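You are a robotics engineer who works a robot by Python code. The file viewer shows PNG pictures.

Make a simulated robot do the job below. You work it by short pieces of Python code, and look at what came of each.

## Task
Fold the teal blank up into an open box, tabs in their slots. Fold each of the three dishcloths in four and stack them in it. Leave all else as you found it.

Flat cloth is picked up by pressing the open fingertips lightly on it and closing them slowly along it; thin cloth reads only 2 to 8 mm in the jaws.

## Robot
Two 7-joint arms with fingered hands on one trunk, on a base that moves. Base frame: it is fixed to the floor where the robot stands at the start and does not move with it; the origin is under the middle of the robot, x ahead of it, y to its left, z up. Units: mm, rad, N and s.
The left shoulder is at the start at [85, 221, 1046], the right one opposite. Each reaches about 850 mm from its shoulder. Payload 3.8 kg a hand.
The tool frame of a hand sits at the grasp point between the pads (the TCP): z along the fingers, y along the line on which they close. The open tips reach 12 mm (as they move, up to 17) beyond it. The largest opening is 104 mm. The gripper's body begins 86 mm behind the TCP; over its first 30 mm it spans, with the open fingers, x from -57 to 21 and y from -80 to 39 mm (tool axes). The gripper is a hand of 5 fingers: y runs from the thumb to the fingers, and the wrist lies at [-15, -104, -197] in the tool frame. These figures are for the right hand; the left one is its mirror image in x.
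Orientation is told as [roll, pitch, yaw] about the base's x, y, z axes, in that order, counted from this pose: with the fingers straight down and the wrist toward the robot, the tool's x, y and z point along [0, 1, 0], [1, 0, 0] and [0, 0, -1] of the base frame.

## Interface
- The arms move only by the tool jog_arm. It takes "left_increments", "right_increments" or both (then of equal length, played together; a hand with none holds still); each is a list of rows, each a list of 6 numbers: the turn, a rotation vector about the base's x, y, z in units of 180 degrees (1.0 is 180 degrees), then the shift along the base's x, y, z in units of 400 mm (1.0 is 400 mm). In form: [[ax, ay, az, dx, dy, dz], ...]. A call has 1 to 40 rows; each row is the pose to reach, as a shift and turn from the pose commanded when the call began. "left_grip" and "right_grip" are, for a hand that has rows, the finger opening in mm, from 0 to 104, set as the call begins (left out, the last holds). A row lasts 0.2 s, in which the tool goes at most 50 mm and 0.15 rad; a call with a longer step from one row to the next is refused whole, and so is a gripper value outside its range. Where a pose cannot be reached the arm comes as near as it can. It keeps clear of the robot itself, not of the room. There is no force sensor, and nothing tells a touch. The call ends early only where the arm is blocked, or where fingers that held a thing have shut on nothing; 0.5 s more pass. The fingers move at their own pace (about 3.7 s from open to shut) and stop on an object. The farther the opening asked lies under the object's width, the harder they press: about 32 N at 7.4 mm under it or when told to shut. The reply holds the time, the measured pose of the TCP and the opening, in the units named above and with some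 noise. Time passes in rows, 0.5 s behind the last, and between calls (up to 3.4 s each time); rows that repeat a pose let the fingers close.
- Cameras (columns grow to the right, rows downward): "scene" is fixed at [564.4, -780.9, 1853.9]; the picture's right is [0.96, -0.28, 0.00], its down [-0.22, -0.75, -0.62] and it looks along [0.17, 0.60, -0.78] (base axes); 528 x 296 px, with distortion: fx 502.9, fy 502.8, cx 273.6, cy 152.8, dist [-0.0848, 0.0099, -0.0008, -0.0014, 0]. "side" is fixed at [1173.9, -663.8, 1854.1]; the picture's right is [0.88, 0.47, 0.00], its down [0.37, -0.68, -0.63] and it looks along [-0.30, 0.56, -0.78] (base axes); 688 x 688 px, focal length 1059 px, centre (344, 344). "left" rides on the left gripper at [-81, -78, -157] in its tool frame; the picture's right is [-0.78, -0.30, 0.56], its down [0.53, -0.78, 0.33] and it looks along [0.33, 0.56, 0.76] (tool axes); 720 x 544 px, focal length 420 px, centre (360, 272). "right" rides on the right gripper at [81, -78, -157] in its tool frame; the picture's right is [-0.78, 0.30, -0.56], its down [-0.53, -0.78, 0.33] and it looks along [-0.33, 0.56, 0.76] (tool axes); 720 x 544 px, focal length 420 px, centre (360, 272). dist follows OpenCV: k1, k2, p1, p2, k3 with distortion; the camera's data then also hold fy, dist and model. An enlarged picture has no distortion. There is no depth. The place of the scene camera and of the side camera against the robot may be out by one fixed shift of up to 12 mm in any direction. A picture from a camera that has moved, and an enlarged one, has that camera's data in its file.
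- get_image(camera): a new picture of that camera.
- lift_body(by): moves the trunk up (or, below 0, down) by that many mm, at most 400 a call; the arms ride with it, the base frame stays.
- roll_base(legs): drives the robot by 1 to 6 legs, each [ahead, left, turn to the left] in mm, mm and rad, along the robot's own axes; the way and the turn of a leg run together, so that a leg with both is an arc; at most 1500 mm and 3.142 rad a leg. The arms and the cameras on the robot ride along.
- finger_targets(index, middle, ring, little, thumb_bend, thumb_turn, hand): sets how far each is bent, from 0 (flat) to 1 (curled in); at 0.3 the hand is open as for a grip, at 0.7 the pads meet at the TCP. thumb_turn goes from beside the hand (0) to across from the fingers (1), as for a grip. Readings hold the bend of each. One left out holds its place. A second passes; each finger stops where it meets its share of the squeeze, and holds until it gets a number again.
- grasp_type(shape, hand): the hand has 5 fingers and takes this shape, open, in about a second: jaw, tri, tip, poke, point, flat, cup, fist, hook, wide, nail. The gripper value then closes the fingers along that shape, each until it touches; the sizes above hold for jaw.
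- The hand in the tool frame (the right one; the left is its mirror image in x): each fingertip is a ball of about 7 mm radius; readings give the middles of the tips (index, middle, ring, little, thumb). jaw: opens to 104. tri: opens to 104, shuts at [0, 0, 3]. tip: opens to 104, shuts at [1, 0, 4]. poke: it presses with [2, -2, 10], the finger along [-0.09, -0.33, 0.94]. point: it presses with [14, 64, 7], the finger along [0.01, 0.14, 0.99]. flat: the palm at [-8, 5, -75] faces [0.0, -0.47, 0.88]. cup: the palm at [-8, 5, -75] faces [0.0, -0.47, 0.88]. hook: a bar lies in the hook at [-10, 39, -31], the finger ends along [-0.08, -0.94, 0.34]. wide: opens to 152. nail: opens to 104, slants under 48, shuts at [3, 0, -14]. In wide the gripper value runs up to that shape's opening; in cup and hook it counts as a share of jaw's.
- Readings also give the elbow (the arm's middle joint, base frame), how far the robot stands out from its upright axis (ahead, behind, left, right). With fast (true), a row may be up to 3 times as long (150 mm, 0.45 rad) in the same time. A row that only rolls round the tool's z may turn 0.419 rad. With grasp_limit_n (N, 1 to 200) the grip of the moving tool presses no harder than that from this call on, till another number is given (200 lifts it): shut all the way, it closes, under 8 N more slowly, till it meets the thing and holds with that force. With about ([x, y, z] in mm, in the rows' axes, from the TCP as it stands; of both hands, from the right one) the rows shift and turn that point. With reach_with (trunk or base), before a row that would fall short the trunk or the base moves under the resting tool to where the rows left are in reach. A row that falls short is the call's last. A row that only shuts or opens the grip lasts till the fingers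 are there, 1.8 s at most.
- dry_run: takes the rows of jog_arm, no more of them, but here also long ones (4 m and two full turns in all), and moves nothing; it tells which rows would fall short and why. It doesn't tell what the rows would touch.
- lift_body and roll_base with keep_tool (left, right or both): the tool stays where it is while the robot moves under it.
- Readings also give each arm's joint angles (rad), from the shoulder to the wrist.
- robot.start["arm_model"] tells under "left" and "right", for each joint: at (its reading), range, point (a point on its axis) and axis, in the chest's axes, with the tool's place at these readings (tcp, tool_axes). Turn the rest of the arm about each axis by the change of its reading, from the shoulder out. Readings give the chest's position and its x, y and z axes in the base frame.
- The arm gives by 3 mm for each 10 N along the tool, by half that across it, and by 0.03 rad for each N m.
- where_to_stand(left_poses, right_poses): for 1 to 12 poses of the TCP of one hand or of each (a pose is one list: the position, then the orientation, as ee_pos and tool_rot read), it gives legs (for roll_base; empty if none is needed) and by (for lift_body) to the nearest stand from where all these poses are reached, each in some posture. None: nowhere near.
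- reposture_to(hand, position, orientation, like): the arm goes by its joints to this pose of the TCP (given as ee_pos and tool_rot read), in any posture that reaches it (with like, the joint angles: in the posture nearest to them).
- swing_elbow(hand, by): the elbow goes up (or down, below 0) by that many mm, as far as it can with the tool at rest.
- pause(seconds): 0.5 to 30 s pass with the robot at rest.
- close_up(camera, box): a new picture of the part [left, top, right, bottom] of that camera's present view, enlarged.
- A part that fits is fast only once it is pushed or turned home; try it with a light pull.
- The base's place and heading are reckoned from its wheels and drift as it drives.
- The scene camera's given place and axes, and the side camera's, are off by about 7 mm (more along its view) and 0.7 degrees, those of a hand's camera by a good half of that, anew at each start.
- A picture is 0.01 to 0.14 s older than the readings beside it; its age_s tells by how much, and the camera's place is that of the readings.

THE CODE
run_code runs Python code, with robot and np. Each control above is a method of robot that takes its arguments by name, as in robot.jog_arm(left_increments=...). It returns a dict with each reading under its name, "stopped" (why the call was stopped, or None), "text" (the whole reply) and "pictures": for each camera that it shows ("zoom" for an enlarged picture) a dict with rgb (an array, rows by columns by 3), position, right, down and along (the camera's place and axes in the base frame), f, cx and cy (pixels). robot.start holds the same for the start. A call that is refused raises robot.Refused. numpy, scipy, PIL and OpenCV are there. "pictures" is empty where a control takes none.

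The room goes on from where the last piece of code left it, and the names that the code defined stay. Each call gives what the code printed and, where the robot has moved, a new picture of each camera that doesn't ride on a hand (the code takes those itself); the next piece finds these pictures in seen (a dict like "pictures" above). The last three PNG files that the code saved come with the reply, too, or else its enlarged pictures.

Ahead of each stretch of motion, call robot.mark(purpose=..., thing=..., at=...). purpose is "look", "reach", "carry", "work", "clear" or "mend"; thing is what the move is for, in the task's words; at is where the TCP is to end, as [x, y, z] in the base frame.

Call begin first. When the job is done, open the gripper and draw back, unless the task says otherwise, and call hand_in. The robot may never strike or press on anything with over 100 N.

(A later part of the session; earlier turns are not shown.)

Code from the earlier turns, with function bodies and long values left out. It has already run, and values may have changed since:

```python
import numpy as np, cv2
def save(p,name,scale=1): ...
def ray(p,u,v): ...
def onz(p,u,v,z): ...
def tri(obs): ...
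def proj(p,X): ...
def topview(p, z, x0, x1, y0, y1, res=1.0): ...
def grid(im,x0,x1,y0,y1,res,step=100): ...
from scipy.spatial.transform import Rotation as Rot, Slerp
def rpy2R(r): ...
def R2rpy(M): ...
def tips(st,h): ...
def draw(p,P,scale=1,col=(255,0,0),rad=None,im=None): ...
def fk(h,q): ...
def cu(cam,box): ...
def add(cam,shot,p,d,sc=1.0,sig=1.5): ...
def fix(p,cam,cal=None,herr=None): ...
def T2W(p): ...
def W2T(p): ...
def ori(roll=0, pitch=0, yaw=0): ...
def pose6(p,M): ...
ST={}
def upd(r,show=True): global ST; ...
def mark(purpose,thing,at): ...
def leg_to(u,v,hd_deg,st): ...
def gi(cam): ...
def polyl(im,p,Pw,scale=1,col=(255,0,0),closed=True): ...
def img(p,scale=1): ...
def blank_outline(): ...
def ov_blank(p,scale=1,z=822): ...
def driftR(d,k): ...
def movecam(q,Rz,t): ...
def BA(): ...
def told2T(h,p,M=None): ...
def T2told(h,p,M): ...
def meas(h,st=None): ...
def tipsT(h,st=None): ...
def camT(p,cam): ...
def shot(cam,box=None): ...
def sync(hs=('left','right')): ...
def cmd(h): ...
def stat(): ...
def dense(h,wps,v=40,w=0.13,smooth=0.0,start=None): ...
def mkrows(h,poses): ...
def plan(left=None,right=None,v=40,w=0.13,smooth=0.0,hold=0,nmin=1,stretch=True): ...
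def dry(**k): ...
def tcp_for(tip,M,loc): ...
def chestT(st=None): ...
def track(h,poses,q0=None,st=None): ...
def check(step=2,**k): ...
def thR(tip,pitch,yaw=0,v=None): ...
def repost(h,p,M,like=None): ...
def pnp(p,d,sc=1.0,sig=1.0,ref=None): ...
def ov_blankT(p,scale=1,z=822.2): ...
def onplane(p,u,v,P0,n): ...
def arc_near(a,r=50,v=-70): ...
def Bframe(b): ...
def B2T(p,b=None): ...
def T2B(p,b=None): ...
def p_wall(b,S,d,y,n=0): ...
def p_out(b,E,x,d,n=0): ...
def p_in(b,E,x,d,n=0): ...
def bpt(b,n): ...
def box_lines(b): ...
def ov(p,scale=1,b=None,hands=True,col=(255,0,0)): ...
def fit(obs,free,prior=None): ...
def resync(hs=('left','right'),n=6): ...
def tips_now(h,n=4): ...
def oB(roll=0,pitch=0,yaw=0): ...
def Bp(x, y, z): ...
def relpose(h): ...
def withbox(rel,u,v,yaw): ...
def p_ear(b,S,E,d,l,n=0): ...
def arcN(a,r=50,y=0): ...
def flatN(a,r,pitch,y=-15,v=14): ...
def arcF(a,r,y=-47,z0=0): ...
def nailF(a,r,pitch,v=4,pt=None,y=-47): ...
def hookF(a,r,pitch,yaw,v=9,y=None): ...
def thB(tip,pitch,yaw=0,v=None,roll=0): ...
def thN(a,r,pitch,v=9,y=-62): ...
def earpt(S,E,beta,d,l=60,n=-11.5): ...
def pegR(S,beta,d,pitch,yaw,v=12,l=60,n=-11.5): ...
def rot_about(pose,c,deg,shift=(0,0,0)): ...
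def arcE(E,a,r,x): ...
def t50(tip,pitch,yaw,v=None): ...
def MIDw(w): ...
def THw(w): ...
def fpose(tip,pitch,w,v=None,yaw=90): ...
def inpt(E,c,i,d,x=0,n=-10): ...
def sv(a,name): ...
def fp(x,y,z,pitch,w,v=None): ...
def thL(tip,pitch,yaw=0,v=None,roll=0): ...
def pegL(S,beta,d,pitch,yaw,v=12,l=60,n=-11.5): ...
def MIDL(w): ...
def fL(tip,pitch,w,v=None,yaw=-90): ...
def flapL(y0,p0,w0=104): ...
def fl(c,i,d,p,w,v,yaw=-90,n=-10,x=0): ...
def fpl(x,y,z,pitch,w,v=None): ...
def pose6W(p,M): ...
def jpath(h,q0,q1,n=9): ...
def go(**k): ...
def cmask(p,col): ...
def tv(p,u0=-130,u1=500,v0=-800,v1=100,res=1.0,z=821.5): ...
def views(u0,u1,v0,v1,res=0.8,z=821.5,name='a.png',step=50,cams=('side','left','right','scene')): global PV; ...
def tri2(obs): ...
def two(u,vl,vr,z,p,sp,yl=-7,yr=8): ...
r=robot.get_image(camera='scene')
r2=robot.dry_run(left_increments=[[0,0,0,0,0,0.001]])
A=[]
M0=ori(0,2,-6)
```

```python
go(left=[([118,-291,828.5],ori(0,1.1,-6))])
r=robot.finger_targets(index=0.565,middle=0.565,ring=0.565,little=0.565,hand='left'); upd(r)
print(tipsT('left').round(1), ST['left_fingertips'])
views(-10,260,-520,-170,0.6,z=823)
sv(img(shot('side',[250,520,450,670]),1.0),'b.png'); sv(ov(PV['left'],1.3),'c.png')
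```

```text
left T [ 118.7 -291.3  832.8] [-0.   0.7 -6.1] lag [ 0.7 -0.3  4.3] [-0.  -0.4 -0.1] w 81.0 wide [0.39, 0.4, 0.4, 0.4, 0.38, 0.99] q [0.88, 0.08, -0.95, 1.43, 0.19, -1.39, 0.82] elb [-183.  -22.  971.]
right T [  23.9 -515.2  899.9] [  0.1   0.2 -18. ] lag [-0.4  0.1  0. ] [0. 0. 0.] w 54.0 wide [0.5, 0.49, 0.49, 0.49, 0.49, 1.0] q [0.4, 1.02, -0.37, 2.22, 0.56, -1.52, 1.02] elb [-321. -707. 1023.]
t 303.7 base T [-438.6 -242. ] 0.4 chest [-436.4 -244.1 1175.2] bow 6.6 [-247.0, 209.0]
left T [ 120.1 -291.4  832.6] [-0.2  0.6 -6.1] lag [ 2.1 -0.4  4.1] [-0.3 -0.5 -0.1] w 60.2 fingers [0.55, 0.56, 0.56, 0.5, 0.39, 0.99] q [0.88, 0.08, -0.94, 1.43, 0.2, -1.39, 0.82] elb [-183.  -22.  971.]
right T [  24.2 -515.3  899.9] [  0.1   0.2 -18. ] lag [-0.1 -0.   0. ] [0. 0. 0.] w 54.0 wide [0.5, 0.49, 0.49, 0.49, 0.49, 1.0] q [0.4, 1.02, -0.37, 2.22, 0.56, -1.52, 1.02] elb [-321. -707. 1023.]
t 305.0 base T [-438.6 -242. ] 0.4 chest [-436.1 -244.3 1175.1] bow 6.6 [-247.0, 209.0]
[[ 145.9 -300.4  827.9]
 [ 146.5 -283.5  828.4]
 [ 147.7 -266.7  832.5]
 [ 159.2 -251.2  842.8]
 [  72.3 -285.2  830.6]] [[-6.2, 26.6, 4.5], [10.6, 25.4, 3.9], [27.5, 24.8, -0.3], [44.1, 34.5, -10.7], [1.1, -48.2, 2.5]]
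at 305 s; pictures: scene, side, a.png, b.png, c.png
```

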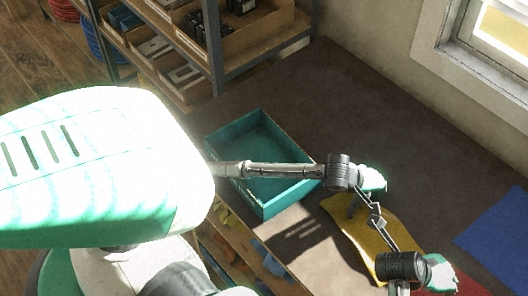

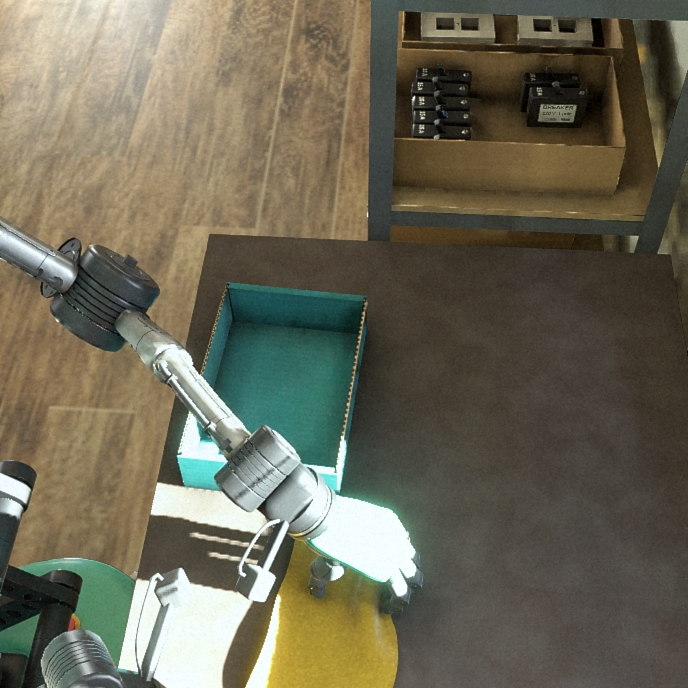

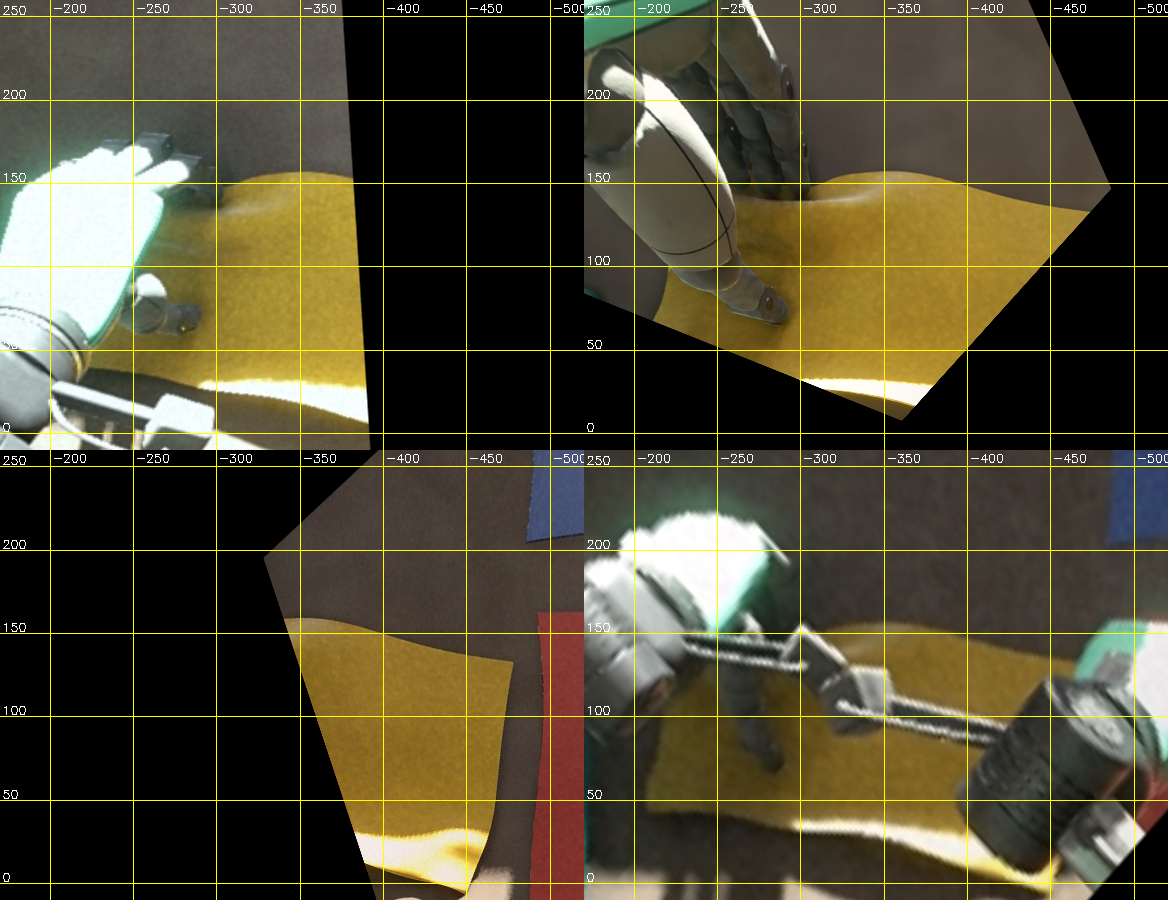

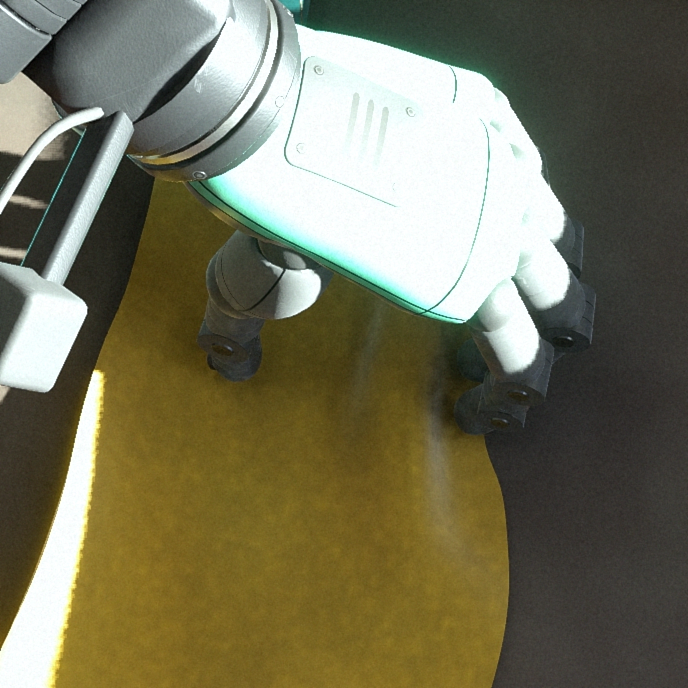

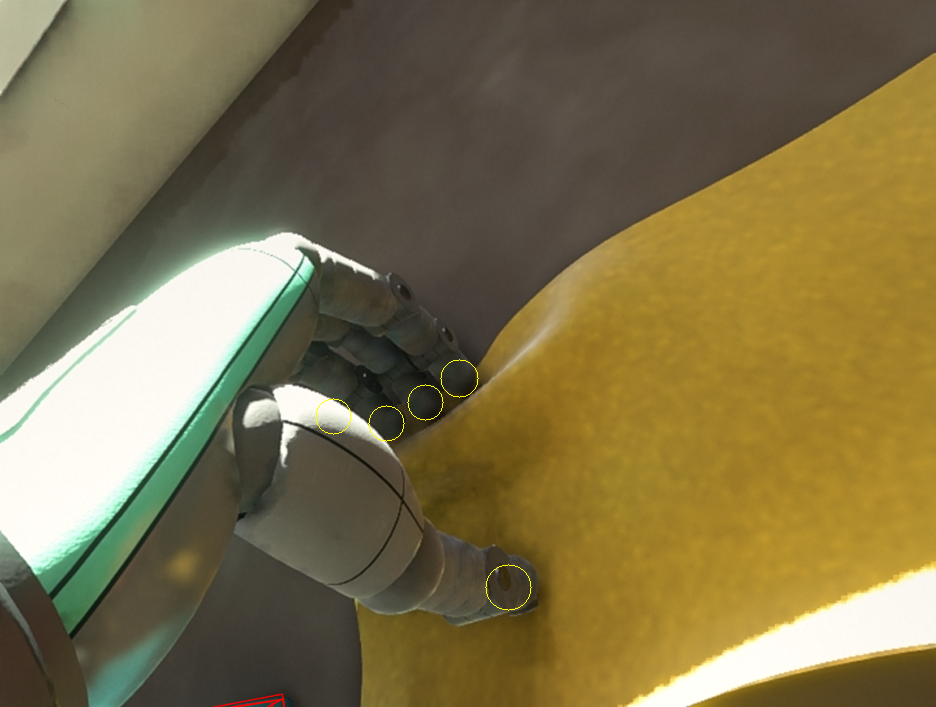

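```python
P,M=cmd('left'); tip=P+M@np.array([2,26,4.2])
M1=ori(0,8,-6); P1=tip+[-3,0,1]-M1@np.array([2,26,4.2])
go(left=[(P1,M1,4)],w=0.05)
print(tipsT('left').round(1))
views(-10,260,-520,-170,0.6,z=823)
sv(img(shot('side',[250,520,450,670]),1.0),'b.png'); sv(ov(PV['left'],1.3),'c.png')
```

```text
left T [ 117.1 -291.8  835.7] [-0.2  7.3 -6.1] lag [ 1.3 -0.7  3.1] [-0.3 -0.7 -0.1] w 59.2 fingers [0.55, 0.56, 0.56, 0.56, 0.39, 0.99] q [0.92, 0.03, -0.91, 1.34, 0.29, -1.46, 0.76] elb [-174.  -35.  982.]
right T [  24.4 -515.5  899.8] [  0.1   0.2 -18. ] lag [ 0.1 -0.3 -0.1] [0. 0. 0.] w 54.0 wide [0.5, 0.49, 0.49, 0.49, 0.49, 1.0] q [0.4, 1.02, -0.37, 2.22, 0.56, -1.52, 1.02] elb [-321. -707. 1023.]
t 306.0 base T [-438.7 -242.1] 0.3 chest [-435.9 -244.3 1175.1] bow 6.6 [-247.0, 209.0]
[[ 142.2 -300.   828.5]
 [ 142.3 -283.5  827.6]
 [ 144.5 -267.   832.7]
 [ 151.  -252.2  843.9]
 [  69.3 -285.5  839.3]]
at 306 s; pictures: scene, side, a.png, b.png, c.png
```

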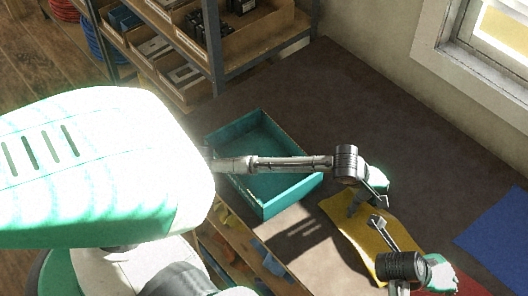

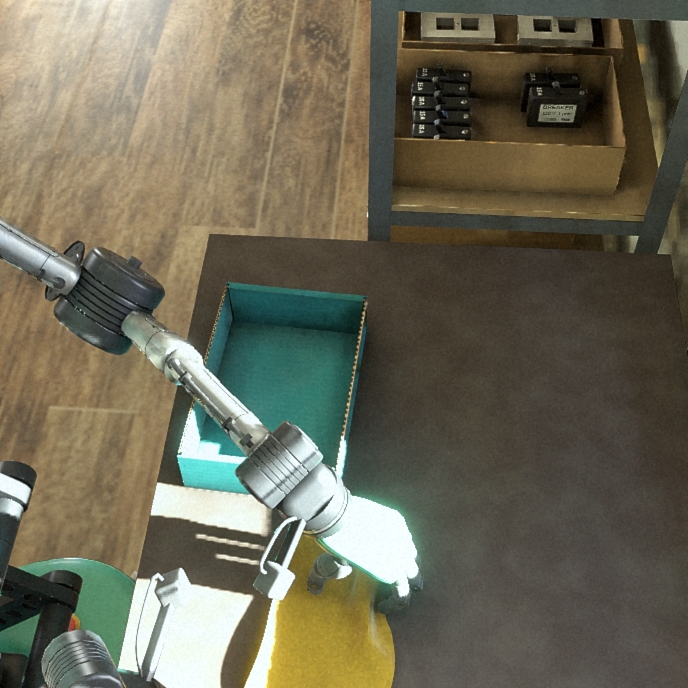

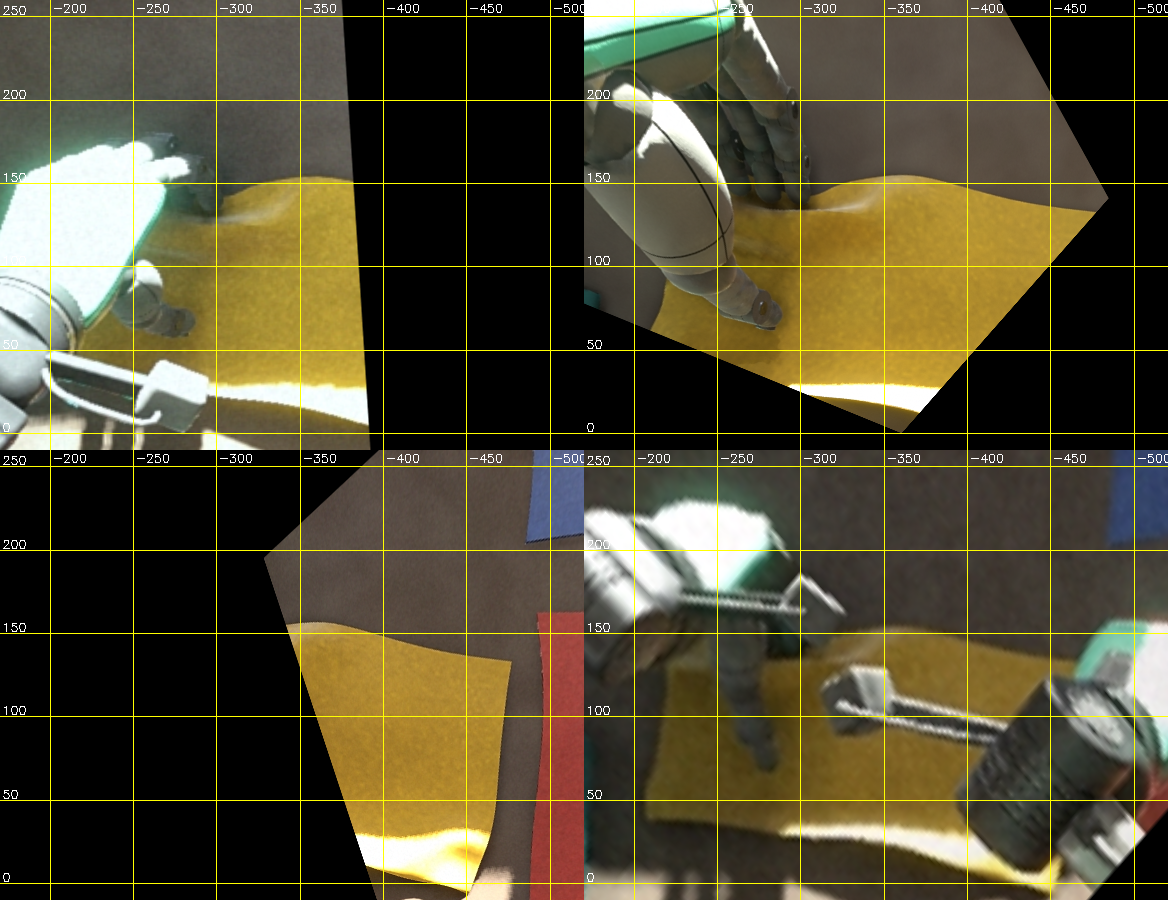

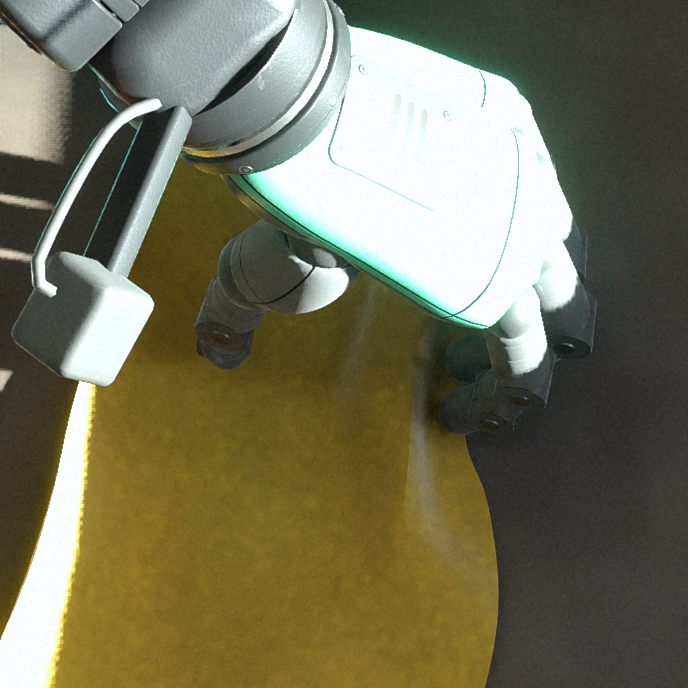

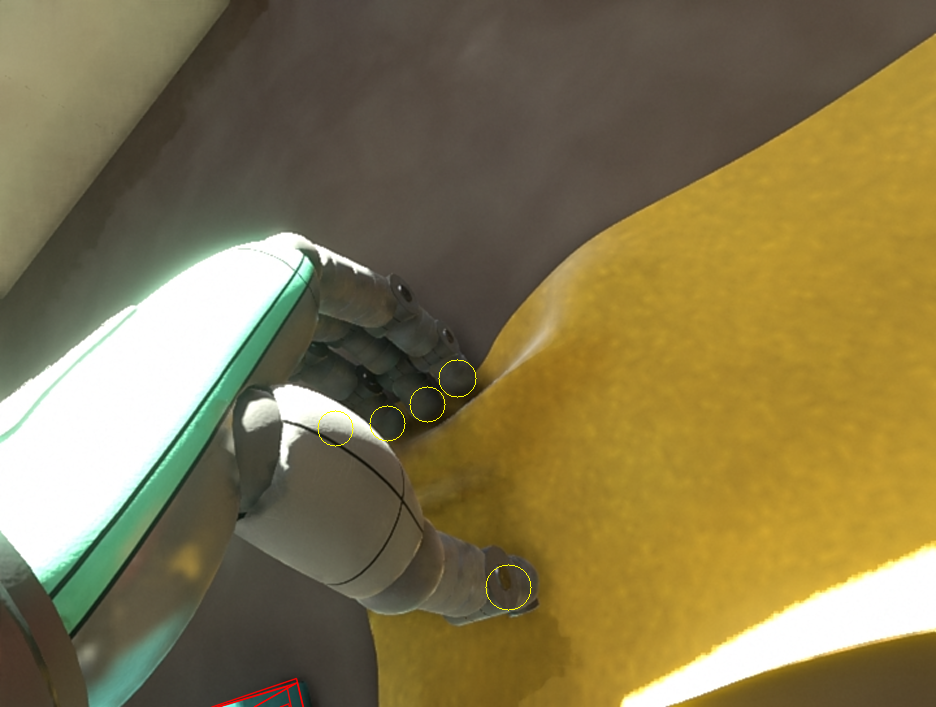

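```python
loc=np.array([2,26,4.2]); P,M=cmd('left'); tip=P+M@loc; print(tip)
def tp(t,p,y=-6,sp=5): 
    M=ori(0,p,y); return (np.array(t,float)-M@loc,M,sp)
go(left=[tp([tip[0]-2,tip[1],831],8,sp=5),tp([tip[0]-14,tip[1]+1,831],7,sp=6),tp([tip[0]-15,tip[1]+1,825],6,sp=4)],w=0.05)
print(tipsT('left').round(1))
views(-10,260,-520,-170,0.6,z=823)
sv(img(shot('side',[250,520,450,670]),1.0),'b.png'); sv(ov(PV['left'],1.3),'c.png')
```

```text
[ 141.  -291.7  824.8]
left T [ 101.8 -290.5  835.3] [-0.3  5.4 -5.9] lag [ 1.3 -0.5  3.4] [-0.3 -0.6  0.1] w 58.5 fingers [0.56, 0.56, 0.56, 0.56, 0.39, 0.99] q [0.87, 0.07, -0.92, 1.44, 0.25, -1.48, 0.8] elb [-183.  -24.  971.]
right T [  24.2 -515.2  900.1] [  0.1   0.1 -18. ] lag [-0.1  0.   0.2] [-0.  -0.1 -0. ] w 54.0 wide [0.5, 0.49, 0.49, 0.49, 0.49, 1.0] q [0.4, 1.02, -0.37, 2.22, 0.56, -1.52, 1.02] elb [-321. -707. 1023.]
t 307.4 base T [-438.6 -242. ] 0.4 chest [-436.2 -244.  1175.2] bow 6.6 [-247.0, 209.0]
[[ 125.  -298.3  829.4]
 [ 127.2 -282.2  828. ]
 [ 129.2 -265.7  833.1]
 [ 135.3 -250.8  844.4]
 [  54.  -284.4  837.3]]
at 308 s; pictures: scene, side, a.png, b.png, c.png
```

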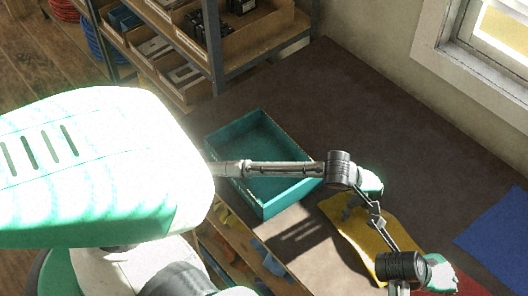

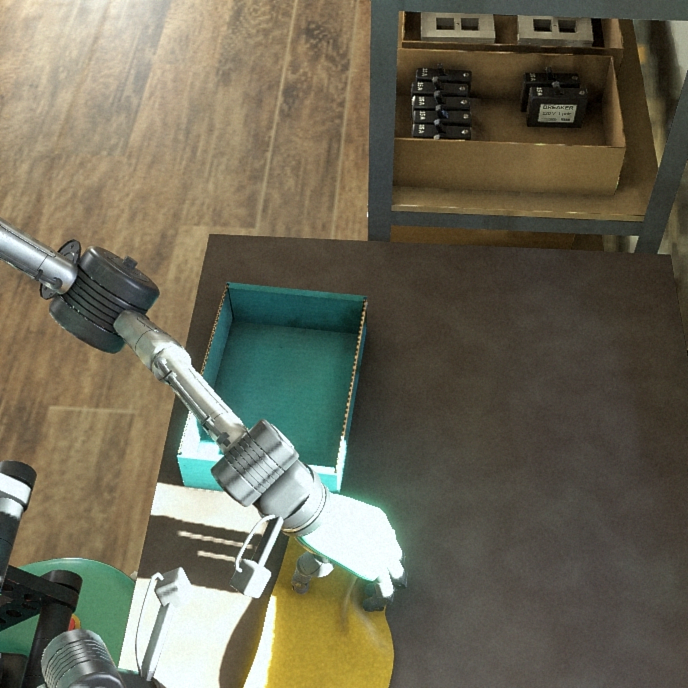

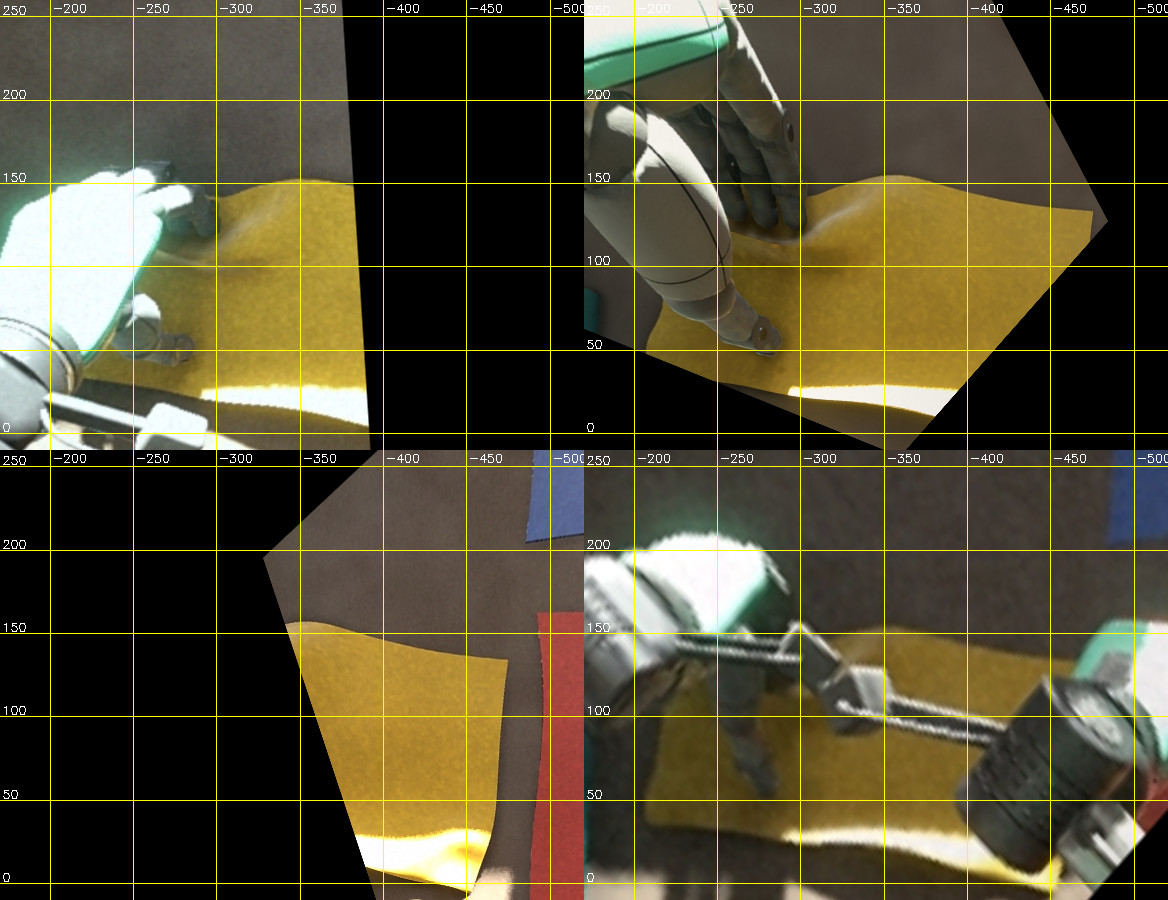

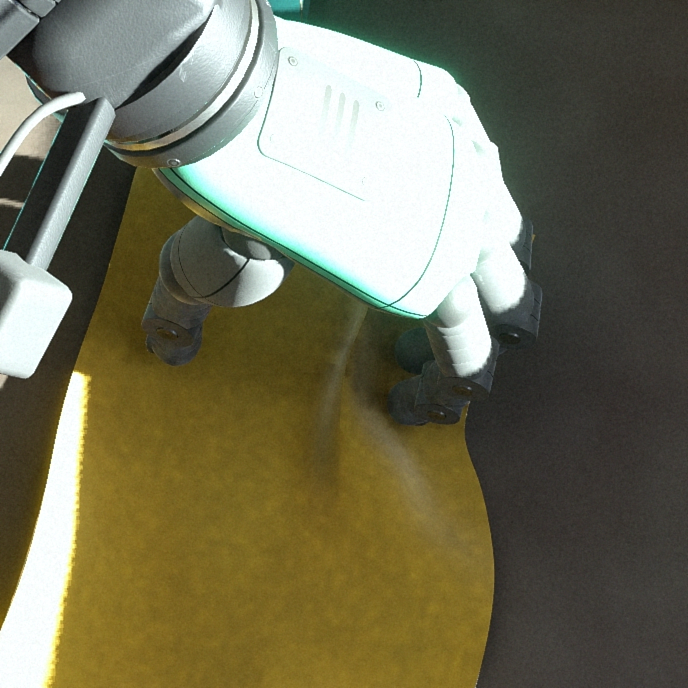

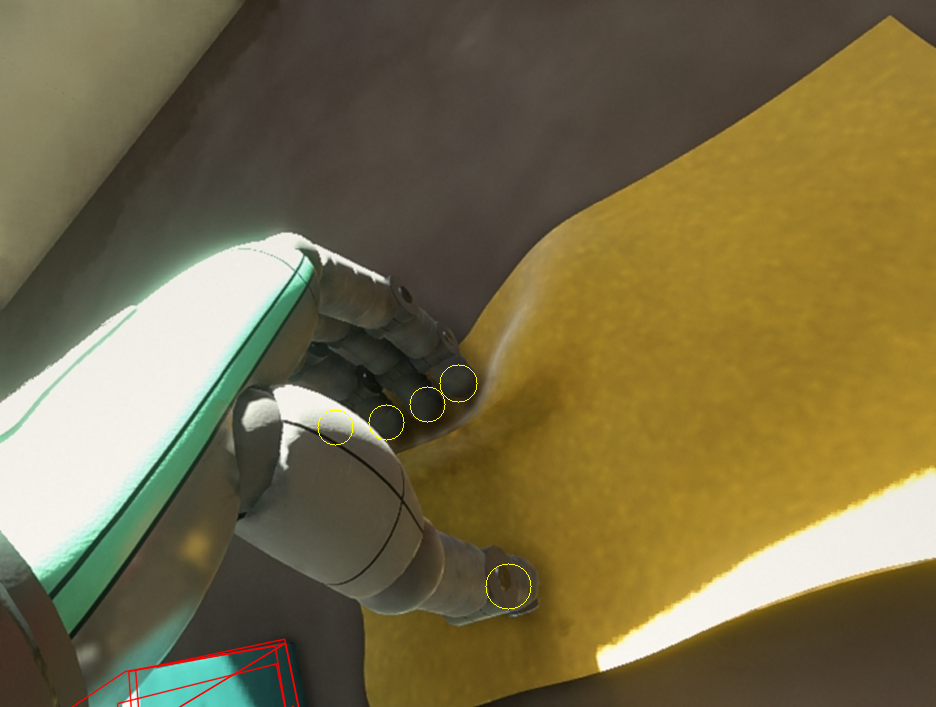

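```python
P,M=cmd('left'); tip=P+M@loc
go(left=[tp([tip[0],tip[1],824.6],1.0,sp=4)],w=0.05)
print(tipsT('left').round(1))
r=robot.finger_targets(index=0.39,middle=0.39,ring=0.39,little=0.39,hand='left'); upd(r)
print(tipsT('left').round(1))
views(-10,260,-520,-170,0.6,z=823)
sv(img(shot('side',[250,520,450,670]),1.0),'b.png'); sv(ov(PV['left'],1.3),'c.png')
```

```text
left T [ 101.  -290.4  832.9] [-0.2  0.6 -5.9] lag [ 1.  -0.4  3.6] [-0.3 -0.3  0.1] w 58.2 fingers [0.56, 0.57, 0.56, 0.56, 0.39, 0.99] q [0.84, 0.1, -0.95, 1.52, 0.17, -1.43, 0.84] elb [-192.  -15.  962.]
right T [  24.1 -515.2  899.9] [  0.1   0.2 -18. ] lag [-0.2  0.1  0. ] [0. 0. 0.] w 54.0 wide [0.5, 0.49, 0.49, 0.49, 0.49, 1.0] q [0.4, 1.02, -0.37, 2.22, 0.56, -1.52, 1.02] elb [-321. -707. 1023.]
t 308.4 base T [-438.7 -242.1] 0.4 chest [-436.2 -244.1 1175.2] bow 6.6 [-247.0, 209.0]
[[ 124.6 -298.2  829. ]
 [ 127.3 -281.4  829.8]
 [ 128.5 -265.6  832.8]
 [ 133.6 -250.6  844.4]
 [  53.2 -284.3  830.9]]
left T [ 100.6 -290.7  832.9] [ 0.   0.4 -6. ] lag [ 0.6 -0.7  3.6] [-0.1 -0.6  0. ] w 80.8 fingers [0.39, 0.42, 0.39, 0.43, 0.38, 0.99] q [0.84, 0.1, -0.96, 1.52, 0.17, -1.43, 0.85] elb [-192.  -15.  962.]
right T [  23.9 -515.3  900.1] [  0.1   0.1 -18. ] lag [-0.4 -0.1  0.2] [-0.  -0.1 -0. ] w 54.0 wide [0.5, 0.49, 0.49, 0.49, 0.49, 1.0] q [0.4, 1.02, -0.37, 2.22, 0.56, -1.52, 1.02] elb [-321. -707. 1023.]
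t 309.7 base T [-438.6 -242. ] 0.4 chest [-436.5 -244.2 1175.1] bow 6.6 [-247.0, 209.0]
[[ 147.6 -301.6  828.2]
 [ 144.8 -284.4  828.6]
 [ 151.4 -267.8  832.1]
 [ 149.9 -253.8  845.7]
 [  52.8 -284.6  830.7]]
at 310 s; pictures: scene, side, a.png, b.png, c.png
```

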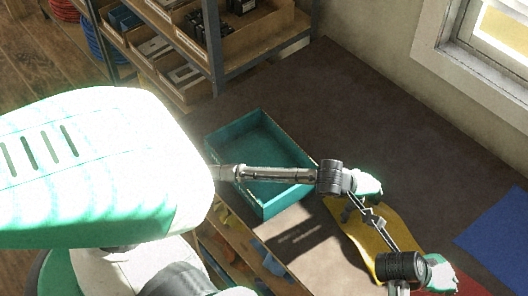

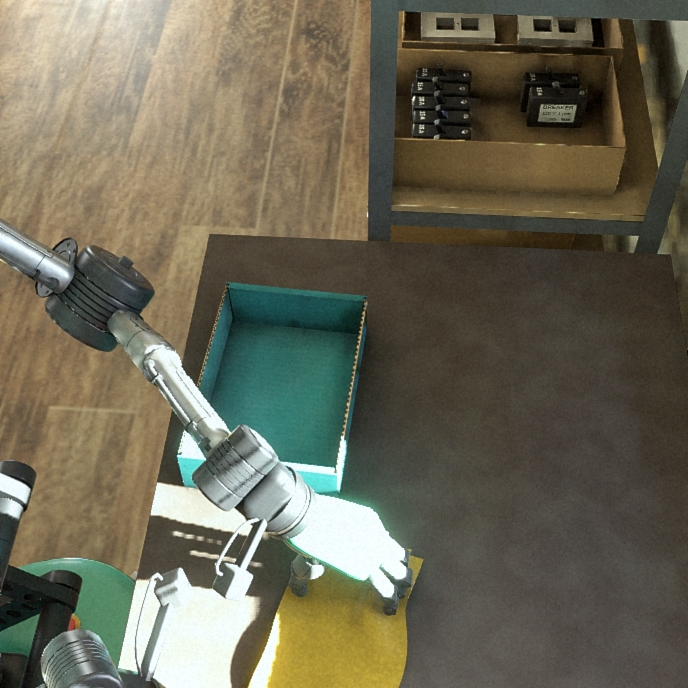

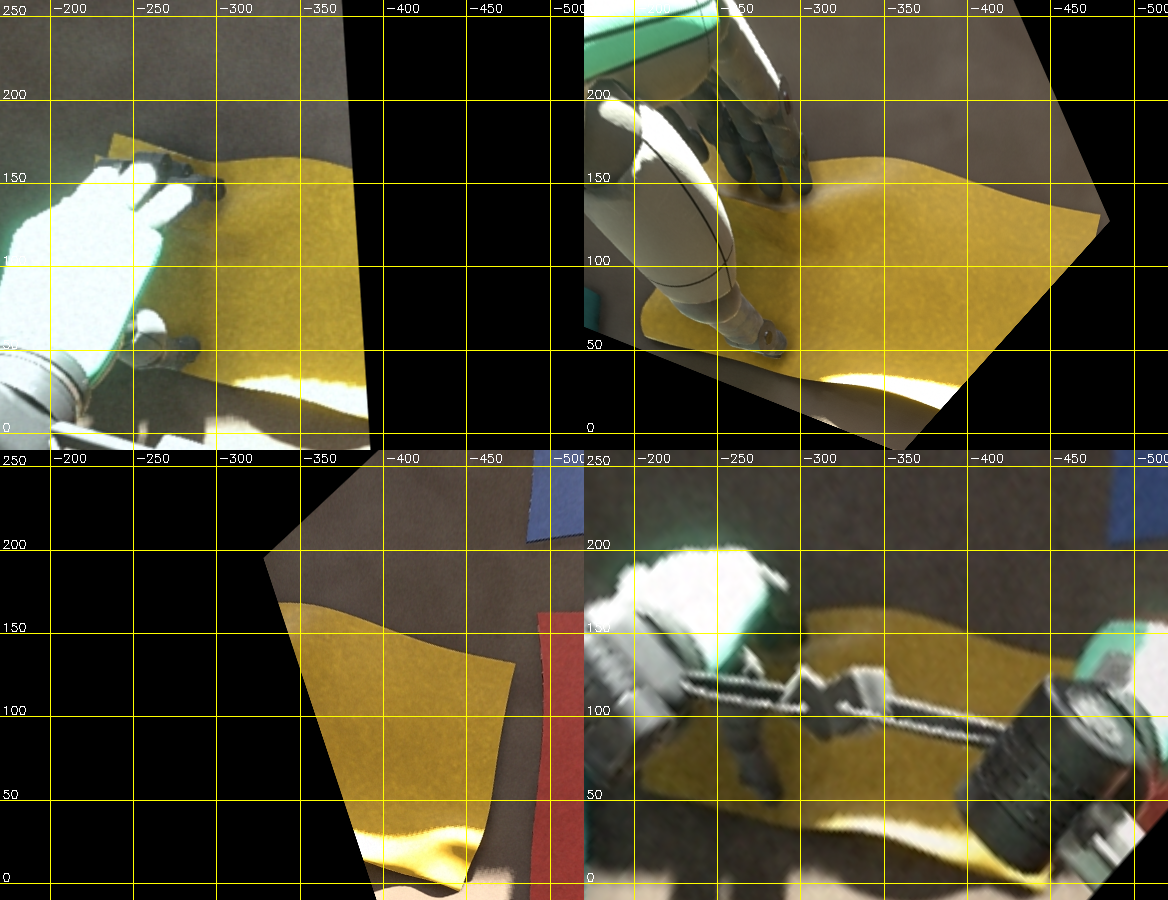

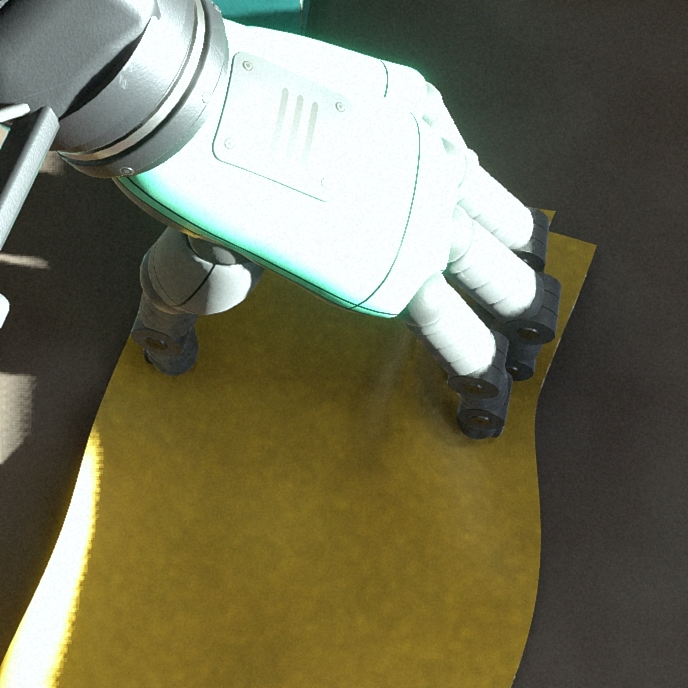

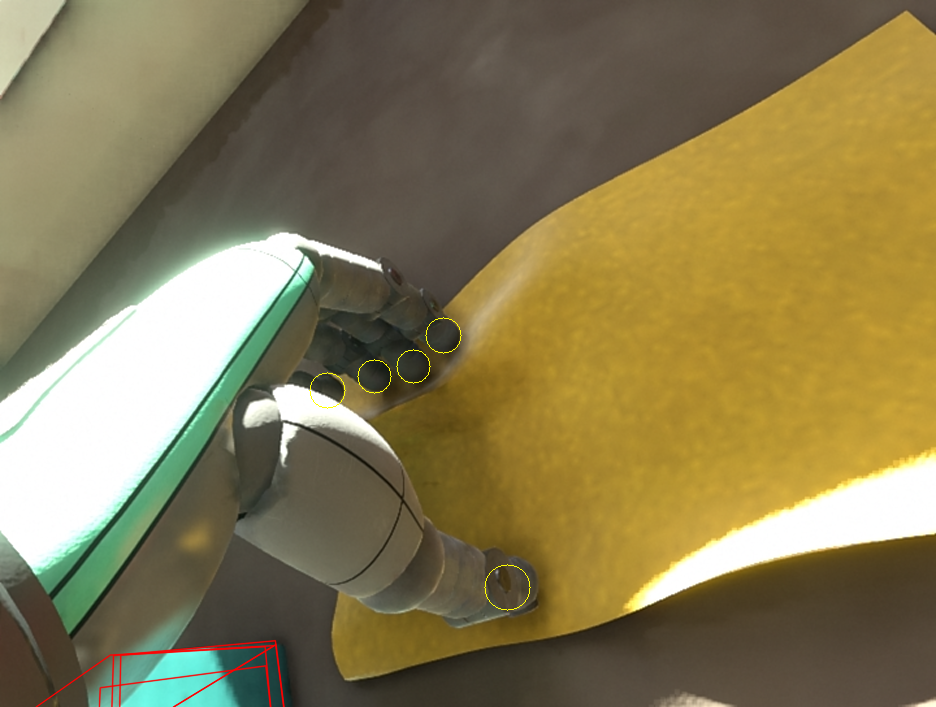

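```python
P,M=cmd('left')
mark('reach','yellow dishcloth',[92,-342,829])
go(left=[(P+[0,0,22],M,11),([96,-320,875],ori(0,0.3,-50),30),([93,-342,858],ori(0,0.3,-103),25)],smooth=0.7,w=0.14)
views(-40,230,-520,-170,0.6,z=823)
sv(img(shot('side',[220,490,450,688]),1.0),'b.png'); sv(ov(PV['left'],1.3),'c.png')
```

```text
left T [  93.3 -341.8  858.1] [   0.1    0.2 -103. ] lag [0.3 0.2 0.1] [-0.2 -0.1  0. ] w 80.8 fingers [0.39, 0.39, 0.39, 0.4, 0.38, 0.99] q [1.18, -0.05, -0.94, 0.86, 1.35, -1.37, -1.14] elb [-134.  -59. 1047.]
right T [  24.7 -515.4  899.6] [  0.1   0.2 -18. ] lag [ 0.4 -0.2 -0.3] [0. 0. 0.] w 54.0 wide [0.5, 0.49, 0.49, 0.49, 0.49, 1.0] q [0.4, 1.02, -0.37, 2.22, 0.55, -1.52, 1.02] elb [-321. -707. 1023.]
t 313.3 base T [-438.7 -242.1] 0.4 chest [-435.7 -244.3 1175.7] bow 6.6 [-247.0, 209.0]
at 313 s; pictures: scene, side, a.png, b.png, c.png
```

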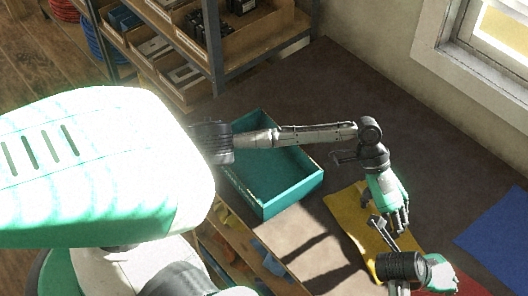

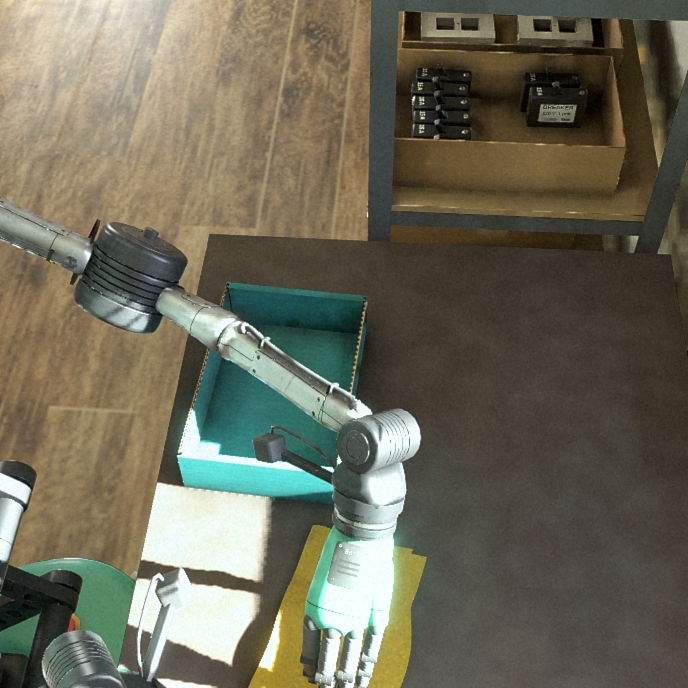

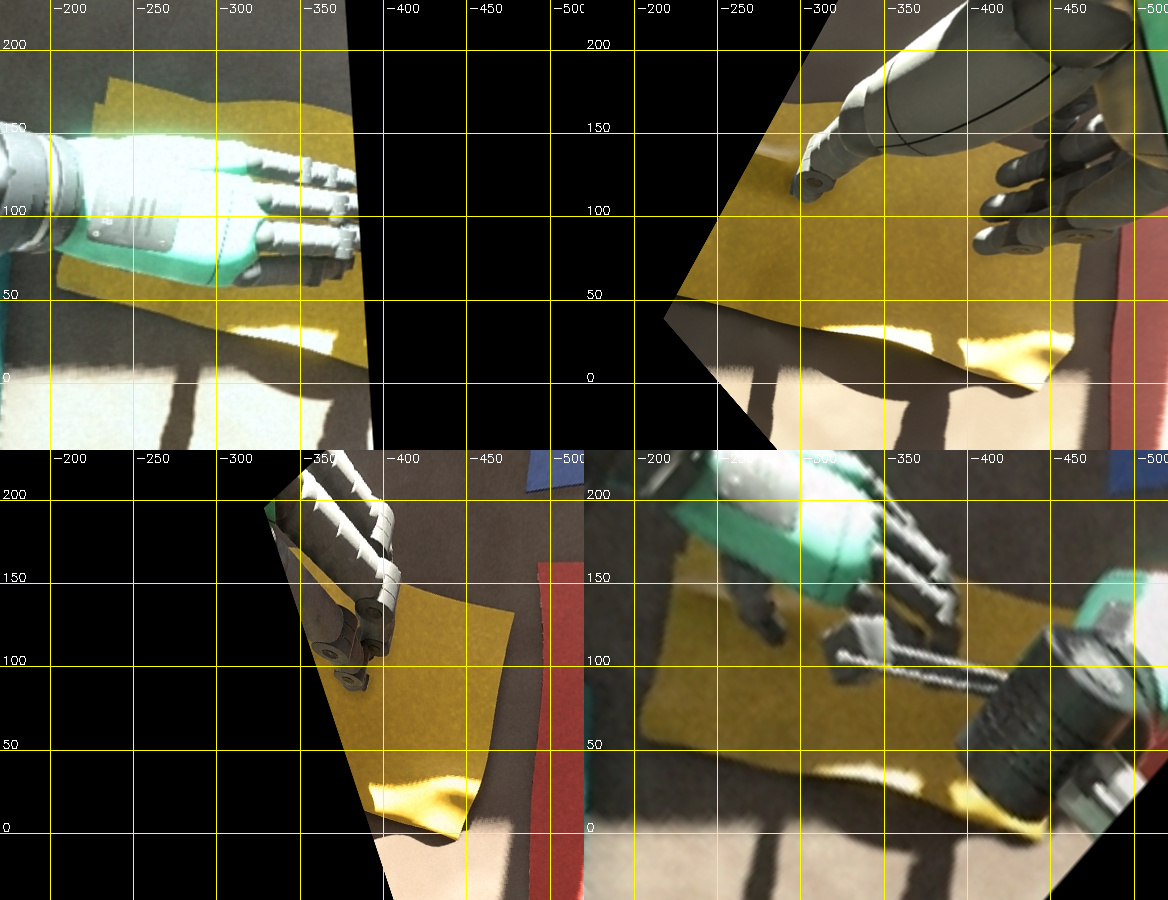

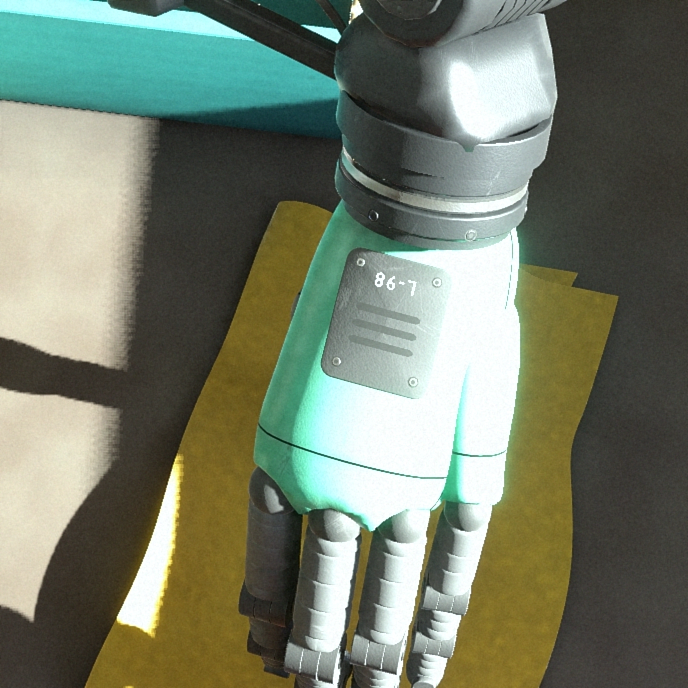

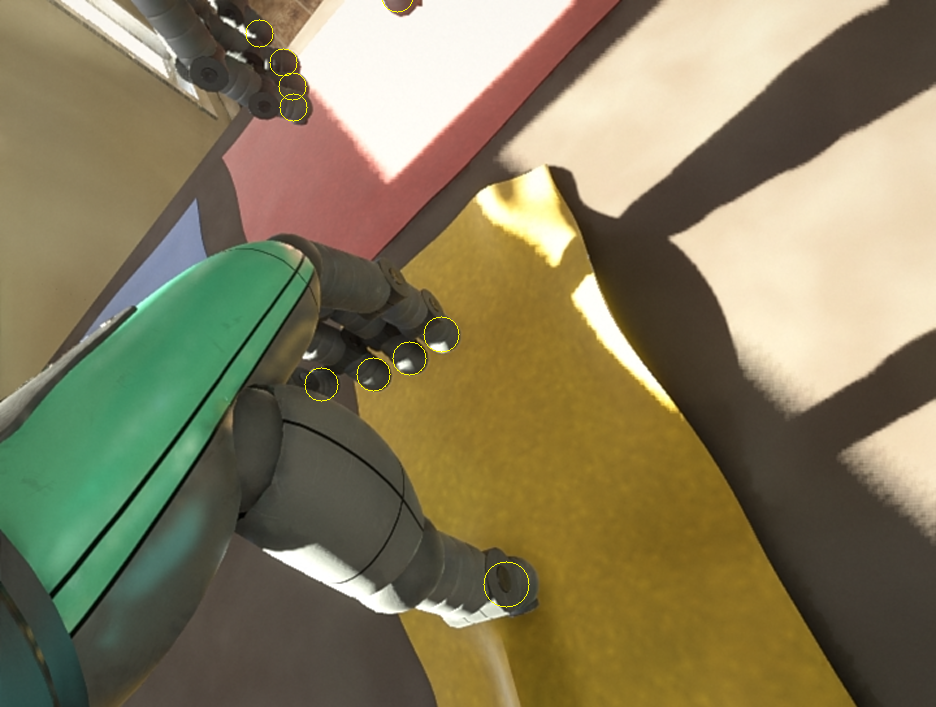

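```python
M2=ori(0,0.3,-102)
try: go(left=[([92,-340,845],M2,4),([92,-340,836],M2,5),([92,-340,829.5],M2,4)],lg=60)
except Exception as e: print(e)
print(tipsT('left').round(1),ST['left_fingertips'])
p,M=meas('left'); print('lag rot in tool',np.degrees(Rot.from_matrix(cmd('left')[1].T@M).as_rotvec()).round(2))
```

```text
left T [  92.2 -340.5  832.9] [   0.2    0.  -102.2] lag [ 0.2 -0.5  3.4] [-0.3 -0.1 -0.2] w 59.5 wide [0.48, 0.48, 0.47, 0.47, 0.47, 1.0] q [1.19, -0.03, -1.05, 0.83, 1.44, -1.29, -1.16] elb [-134.  -54. 1046.]
right T [  24.1 -515.2  899.9] [  0.1   0.2 -18. ] lag [-0.2  0.1  0. ] [0. 0. 0.] w 54.0 wide [0.5, 0.49, 0.49, 0.49, 0.49, 1.0] q [0.4, 1.02, -0.37, 2.22, 0.55, -1.52, 1.02] elb [-321. -707. 1023.]
t 315.1 base T [-438.6 -242. ] 0.4 chest [-436.3 -243.9 1175.7] bow 6.6 [-247.0, 209.0]
[[  79.1 -374.4  829.2]
 [  95.6 -377.5  829. ]
 [ 111.1 -383.3  833.5]
 [ 124.8 -388.1  844.9]
 [ 100.5 -302.9  829.8]] [[-5.7, 35.9, 3.7], [11.1, 35.4, 3.9], [27.5, 37.8, -0.5], [41.9, 39.6, -11.9], [0.1, -38.5, 3.1]]
lag rot in tool [-0.3  0.2  0.2]
at 315 s; pictures: scene, side
```

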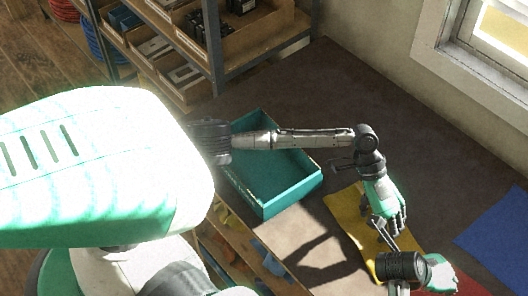

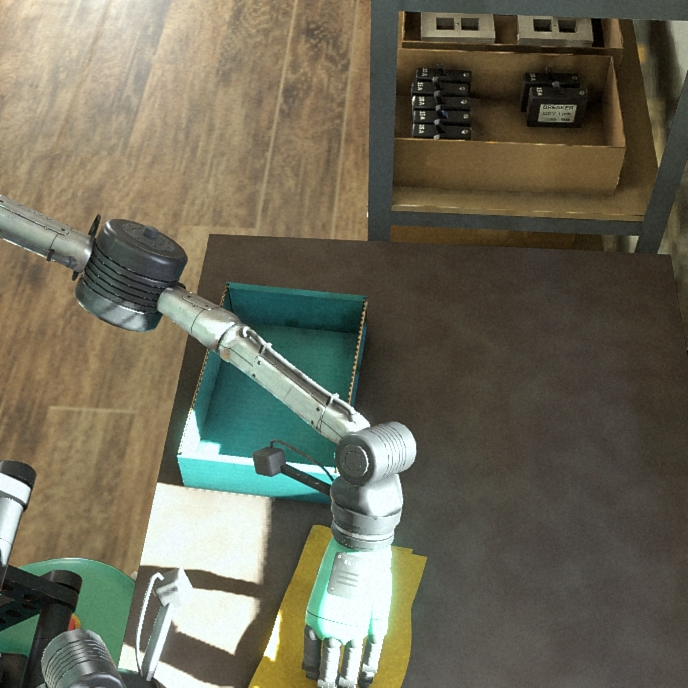

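```python
mark('work','yellow dishcloth',[92,-340,829.5])
try: go(left=[([92,-340,829.5],ori(0,0.1,-102))],lg=0,nmin=11)
except Exception as e: print(e)
print(tipsT('left').round(1))
views(-40,230,-520,-170,0.6,z=823)
sv(ov(PV['right'],1.3),'b.png'); sv(ov(PV['left'],1.3),'c.png')
```

```text
left T [  92.8 -341.8  834.7] [   0.3    0.1 -102.2] lag [ 0.8 -1.8  5.2] [-0.  -0.3 -0.2] w 0.0 wide [0.67, 0.7, 0.71, 0.72, 0.7, 1.0] q [1.2, -0.03, -1.05, 0.82, 1.44, -1.29, -1.16] elb [-134.  -54. 1047.]
right T [  23.9 -515.3  900. ] [  0.1   0.1 -18. ] lag [-0.4 -0.1  0.1] [-0.  -0.1 -0. ] w 54.0 wide [0.5, 0.49, 0.49, 0.49, 0.49, 1.0] q [0.4, 1.02, -0.37, 2.22, 0.55, -1.52, 1.02] elb [-321. -707. 1023.]
t 320.1 base T [-438.6 -242. ] 0.4 chest [-436.6 -244.2 1175.6] bow 6.6 [-247.0, 209.0]
[[  84.7 -344.9  829.3]
 [ 101.4 -348.9  830.3]
 [ 120.7 -347.3  834.7]
 [ 134.6 -352.   847.3]
 [  94.3 -333.1  830.3]]
at 320 s; pictures: scene, side, a.png, b.png, c.png
```

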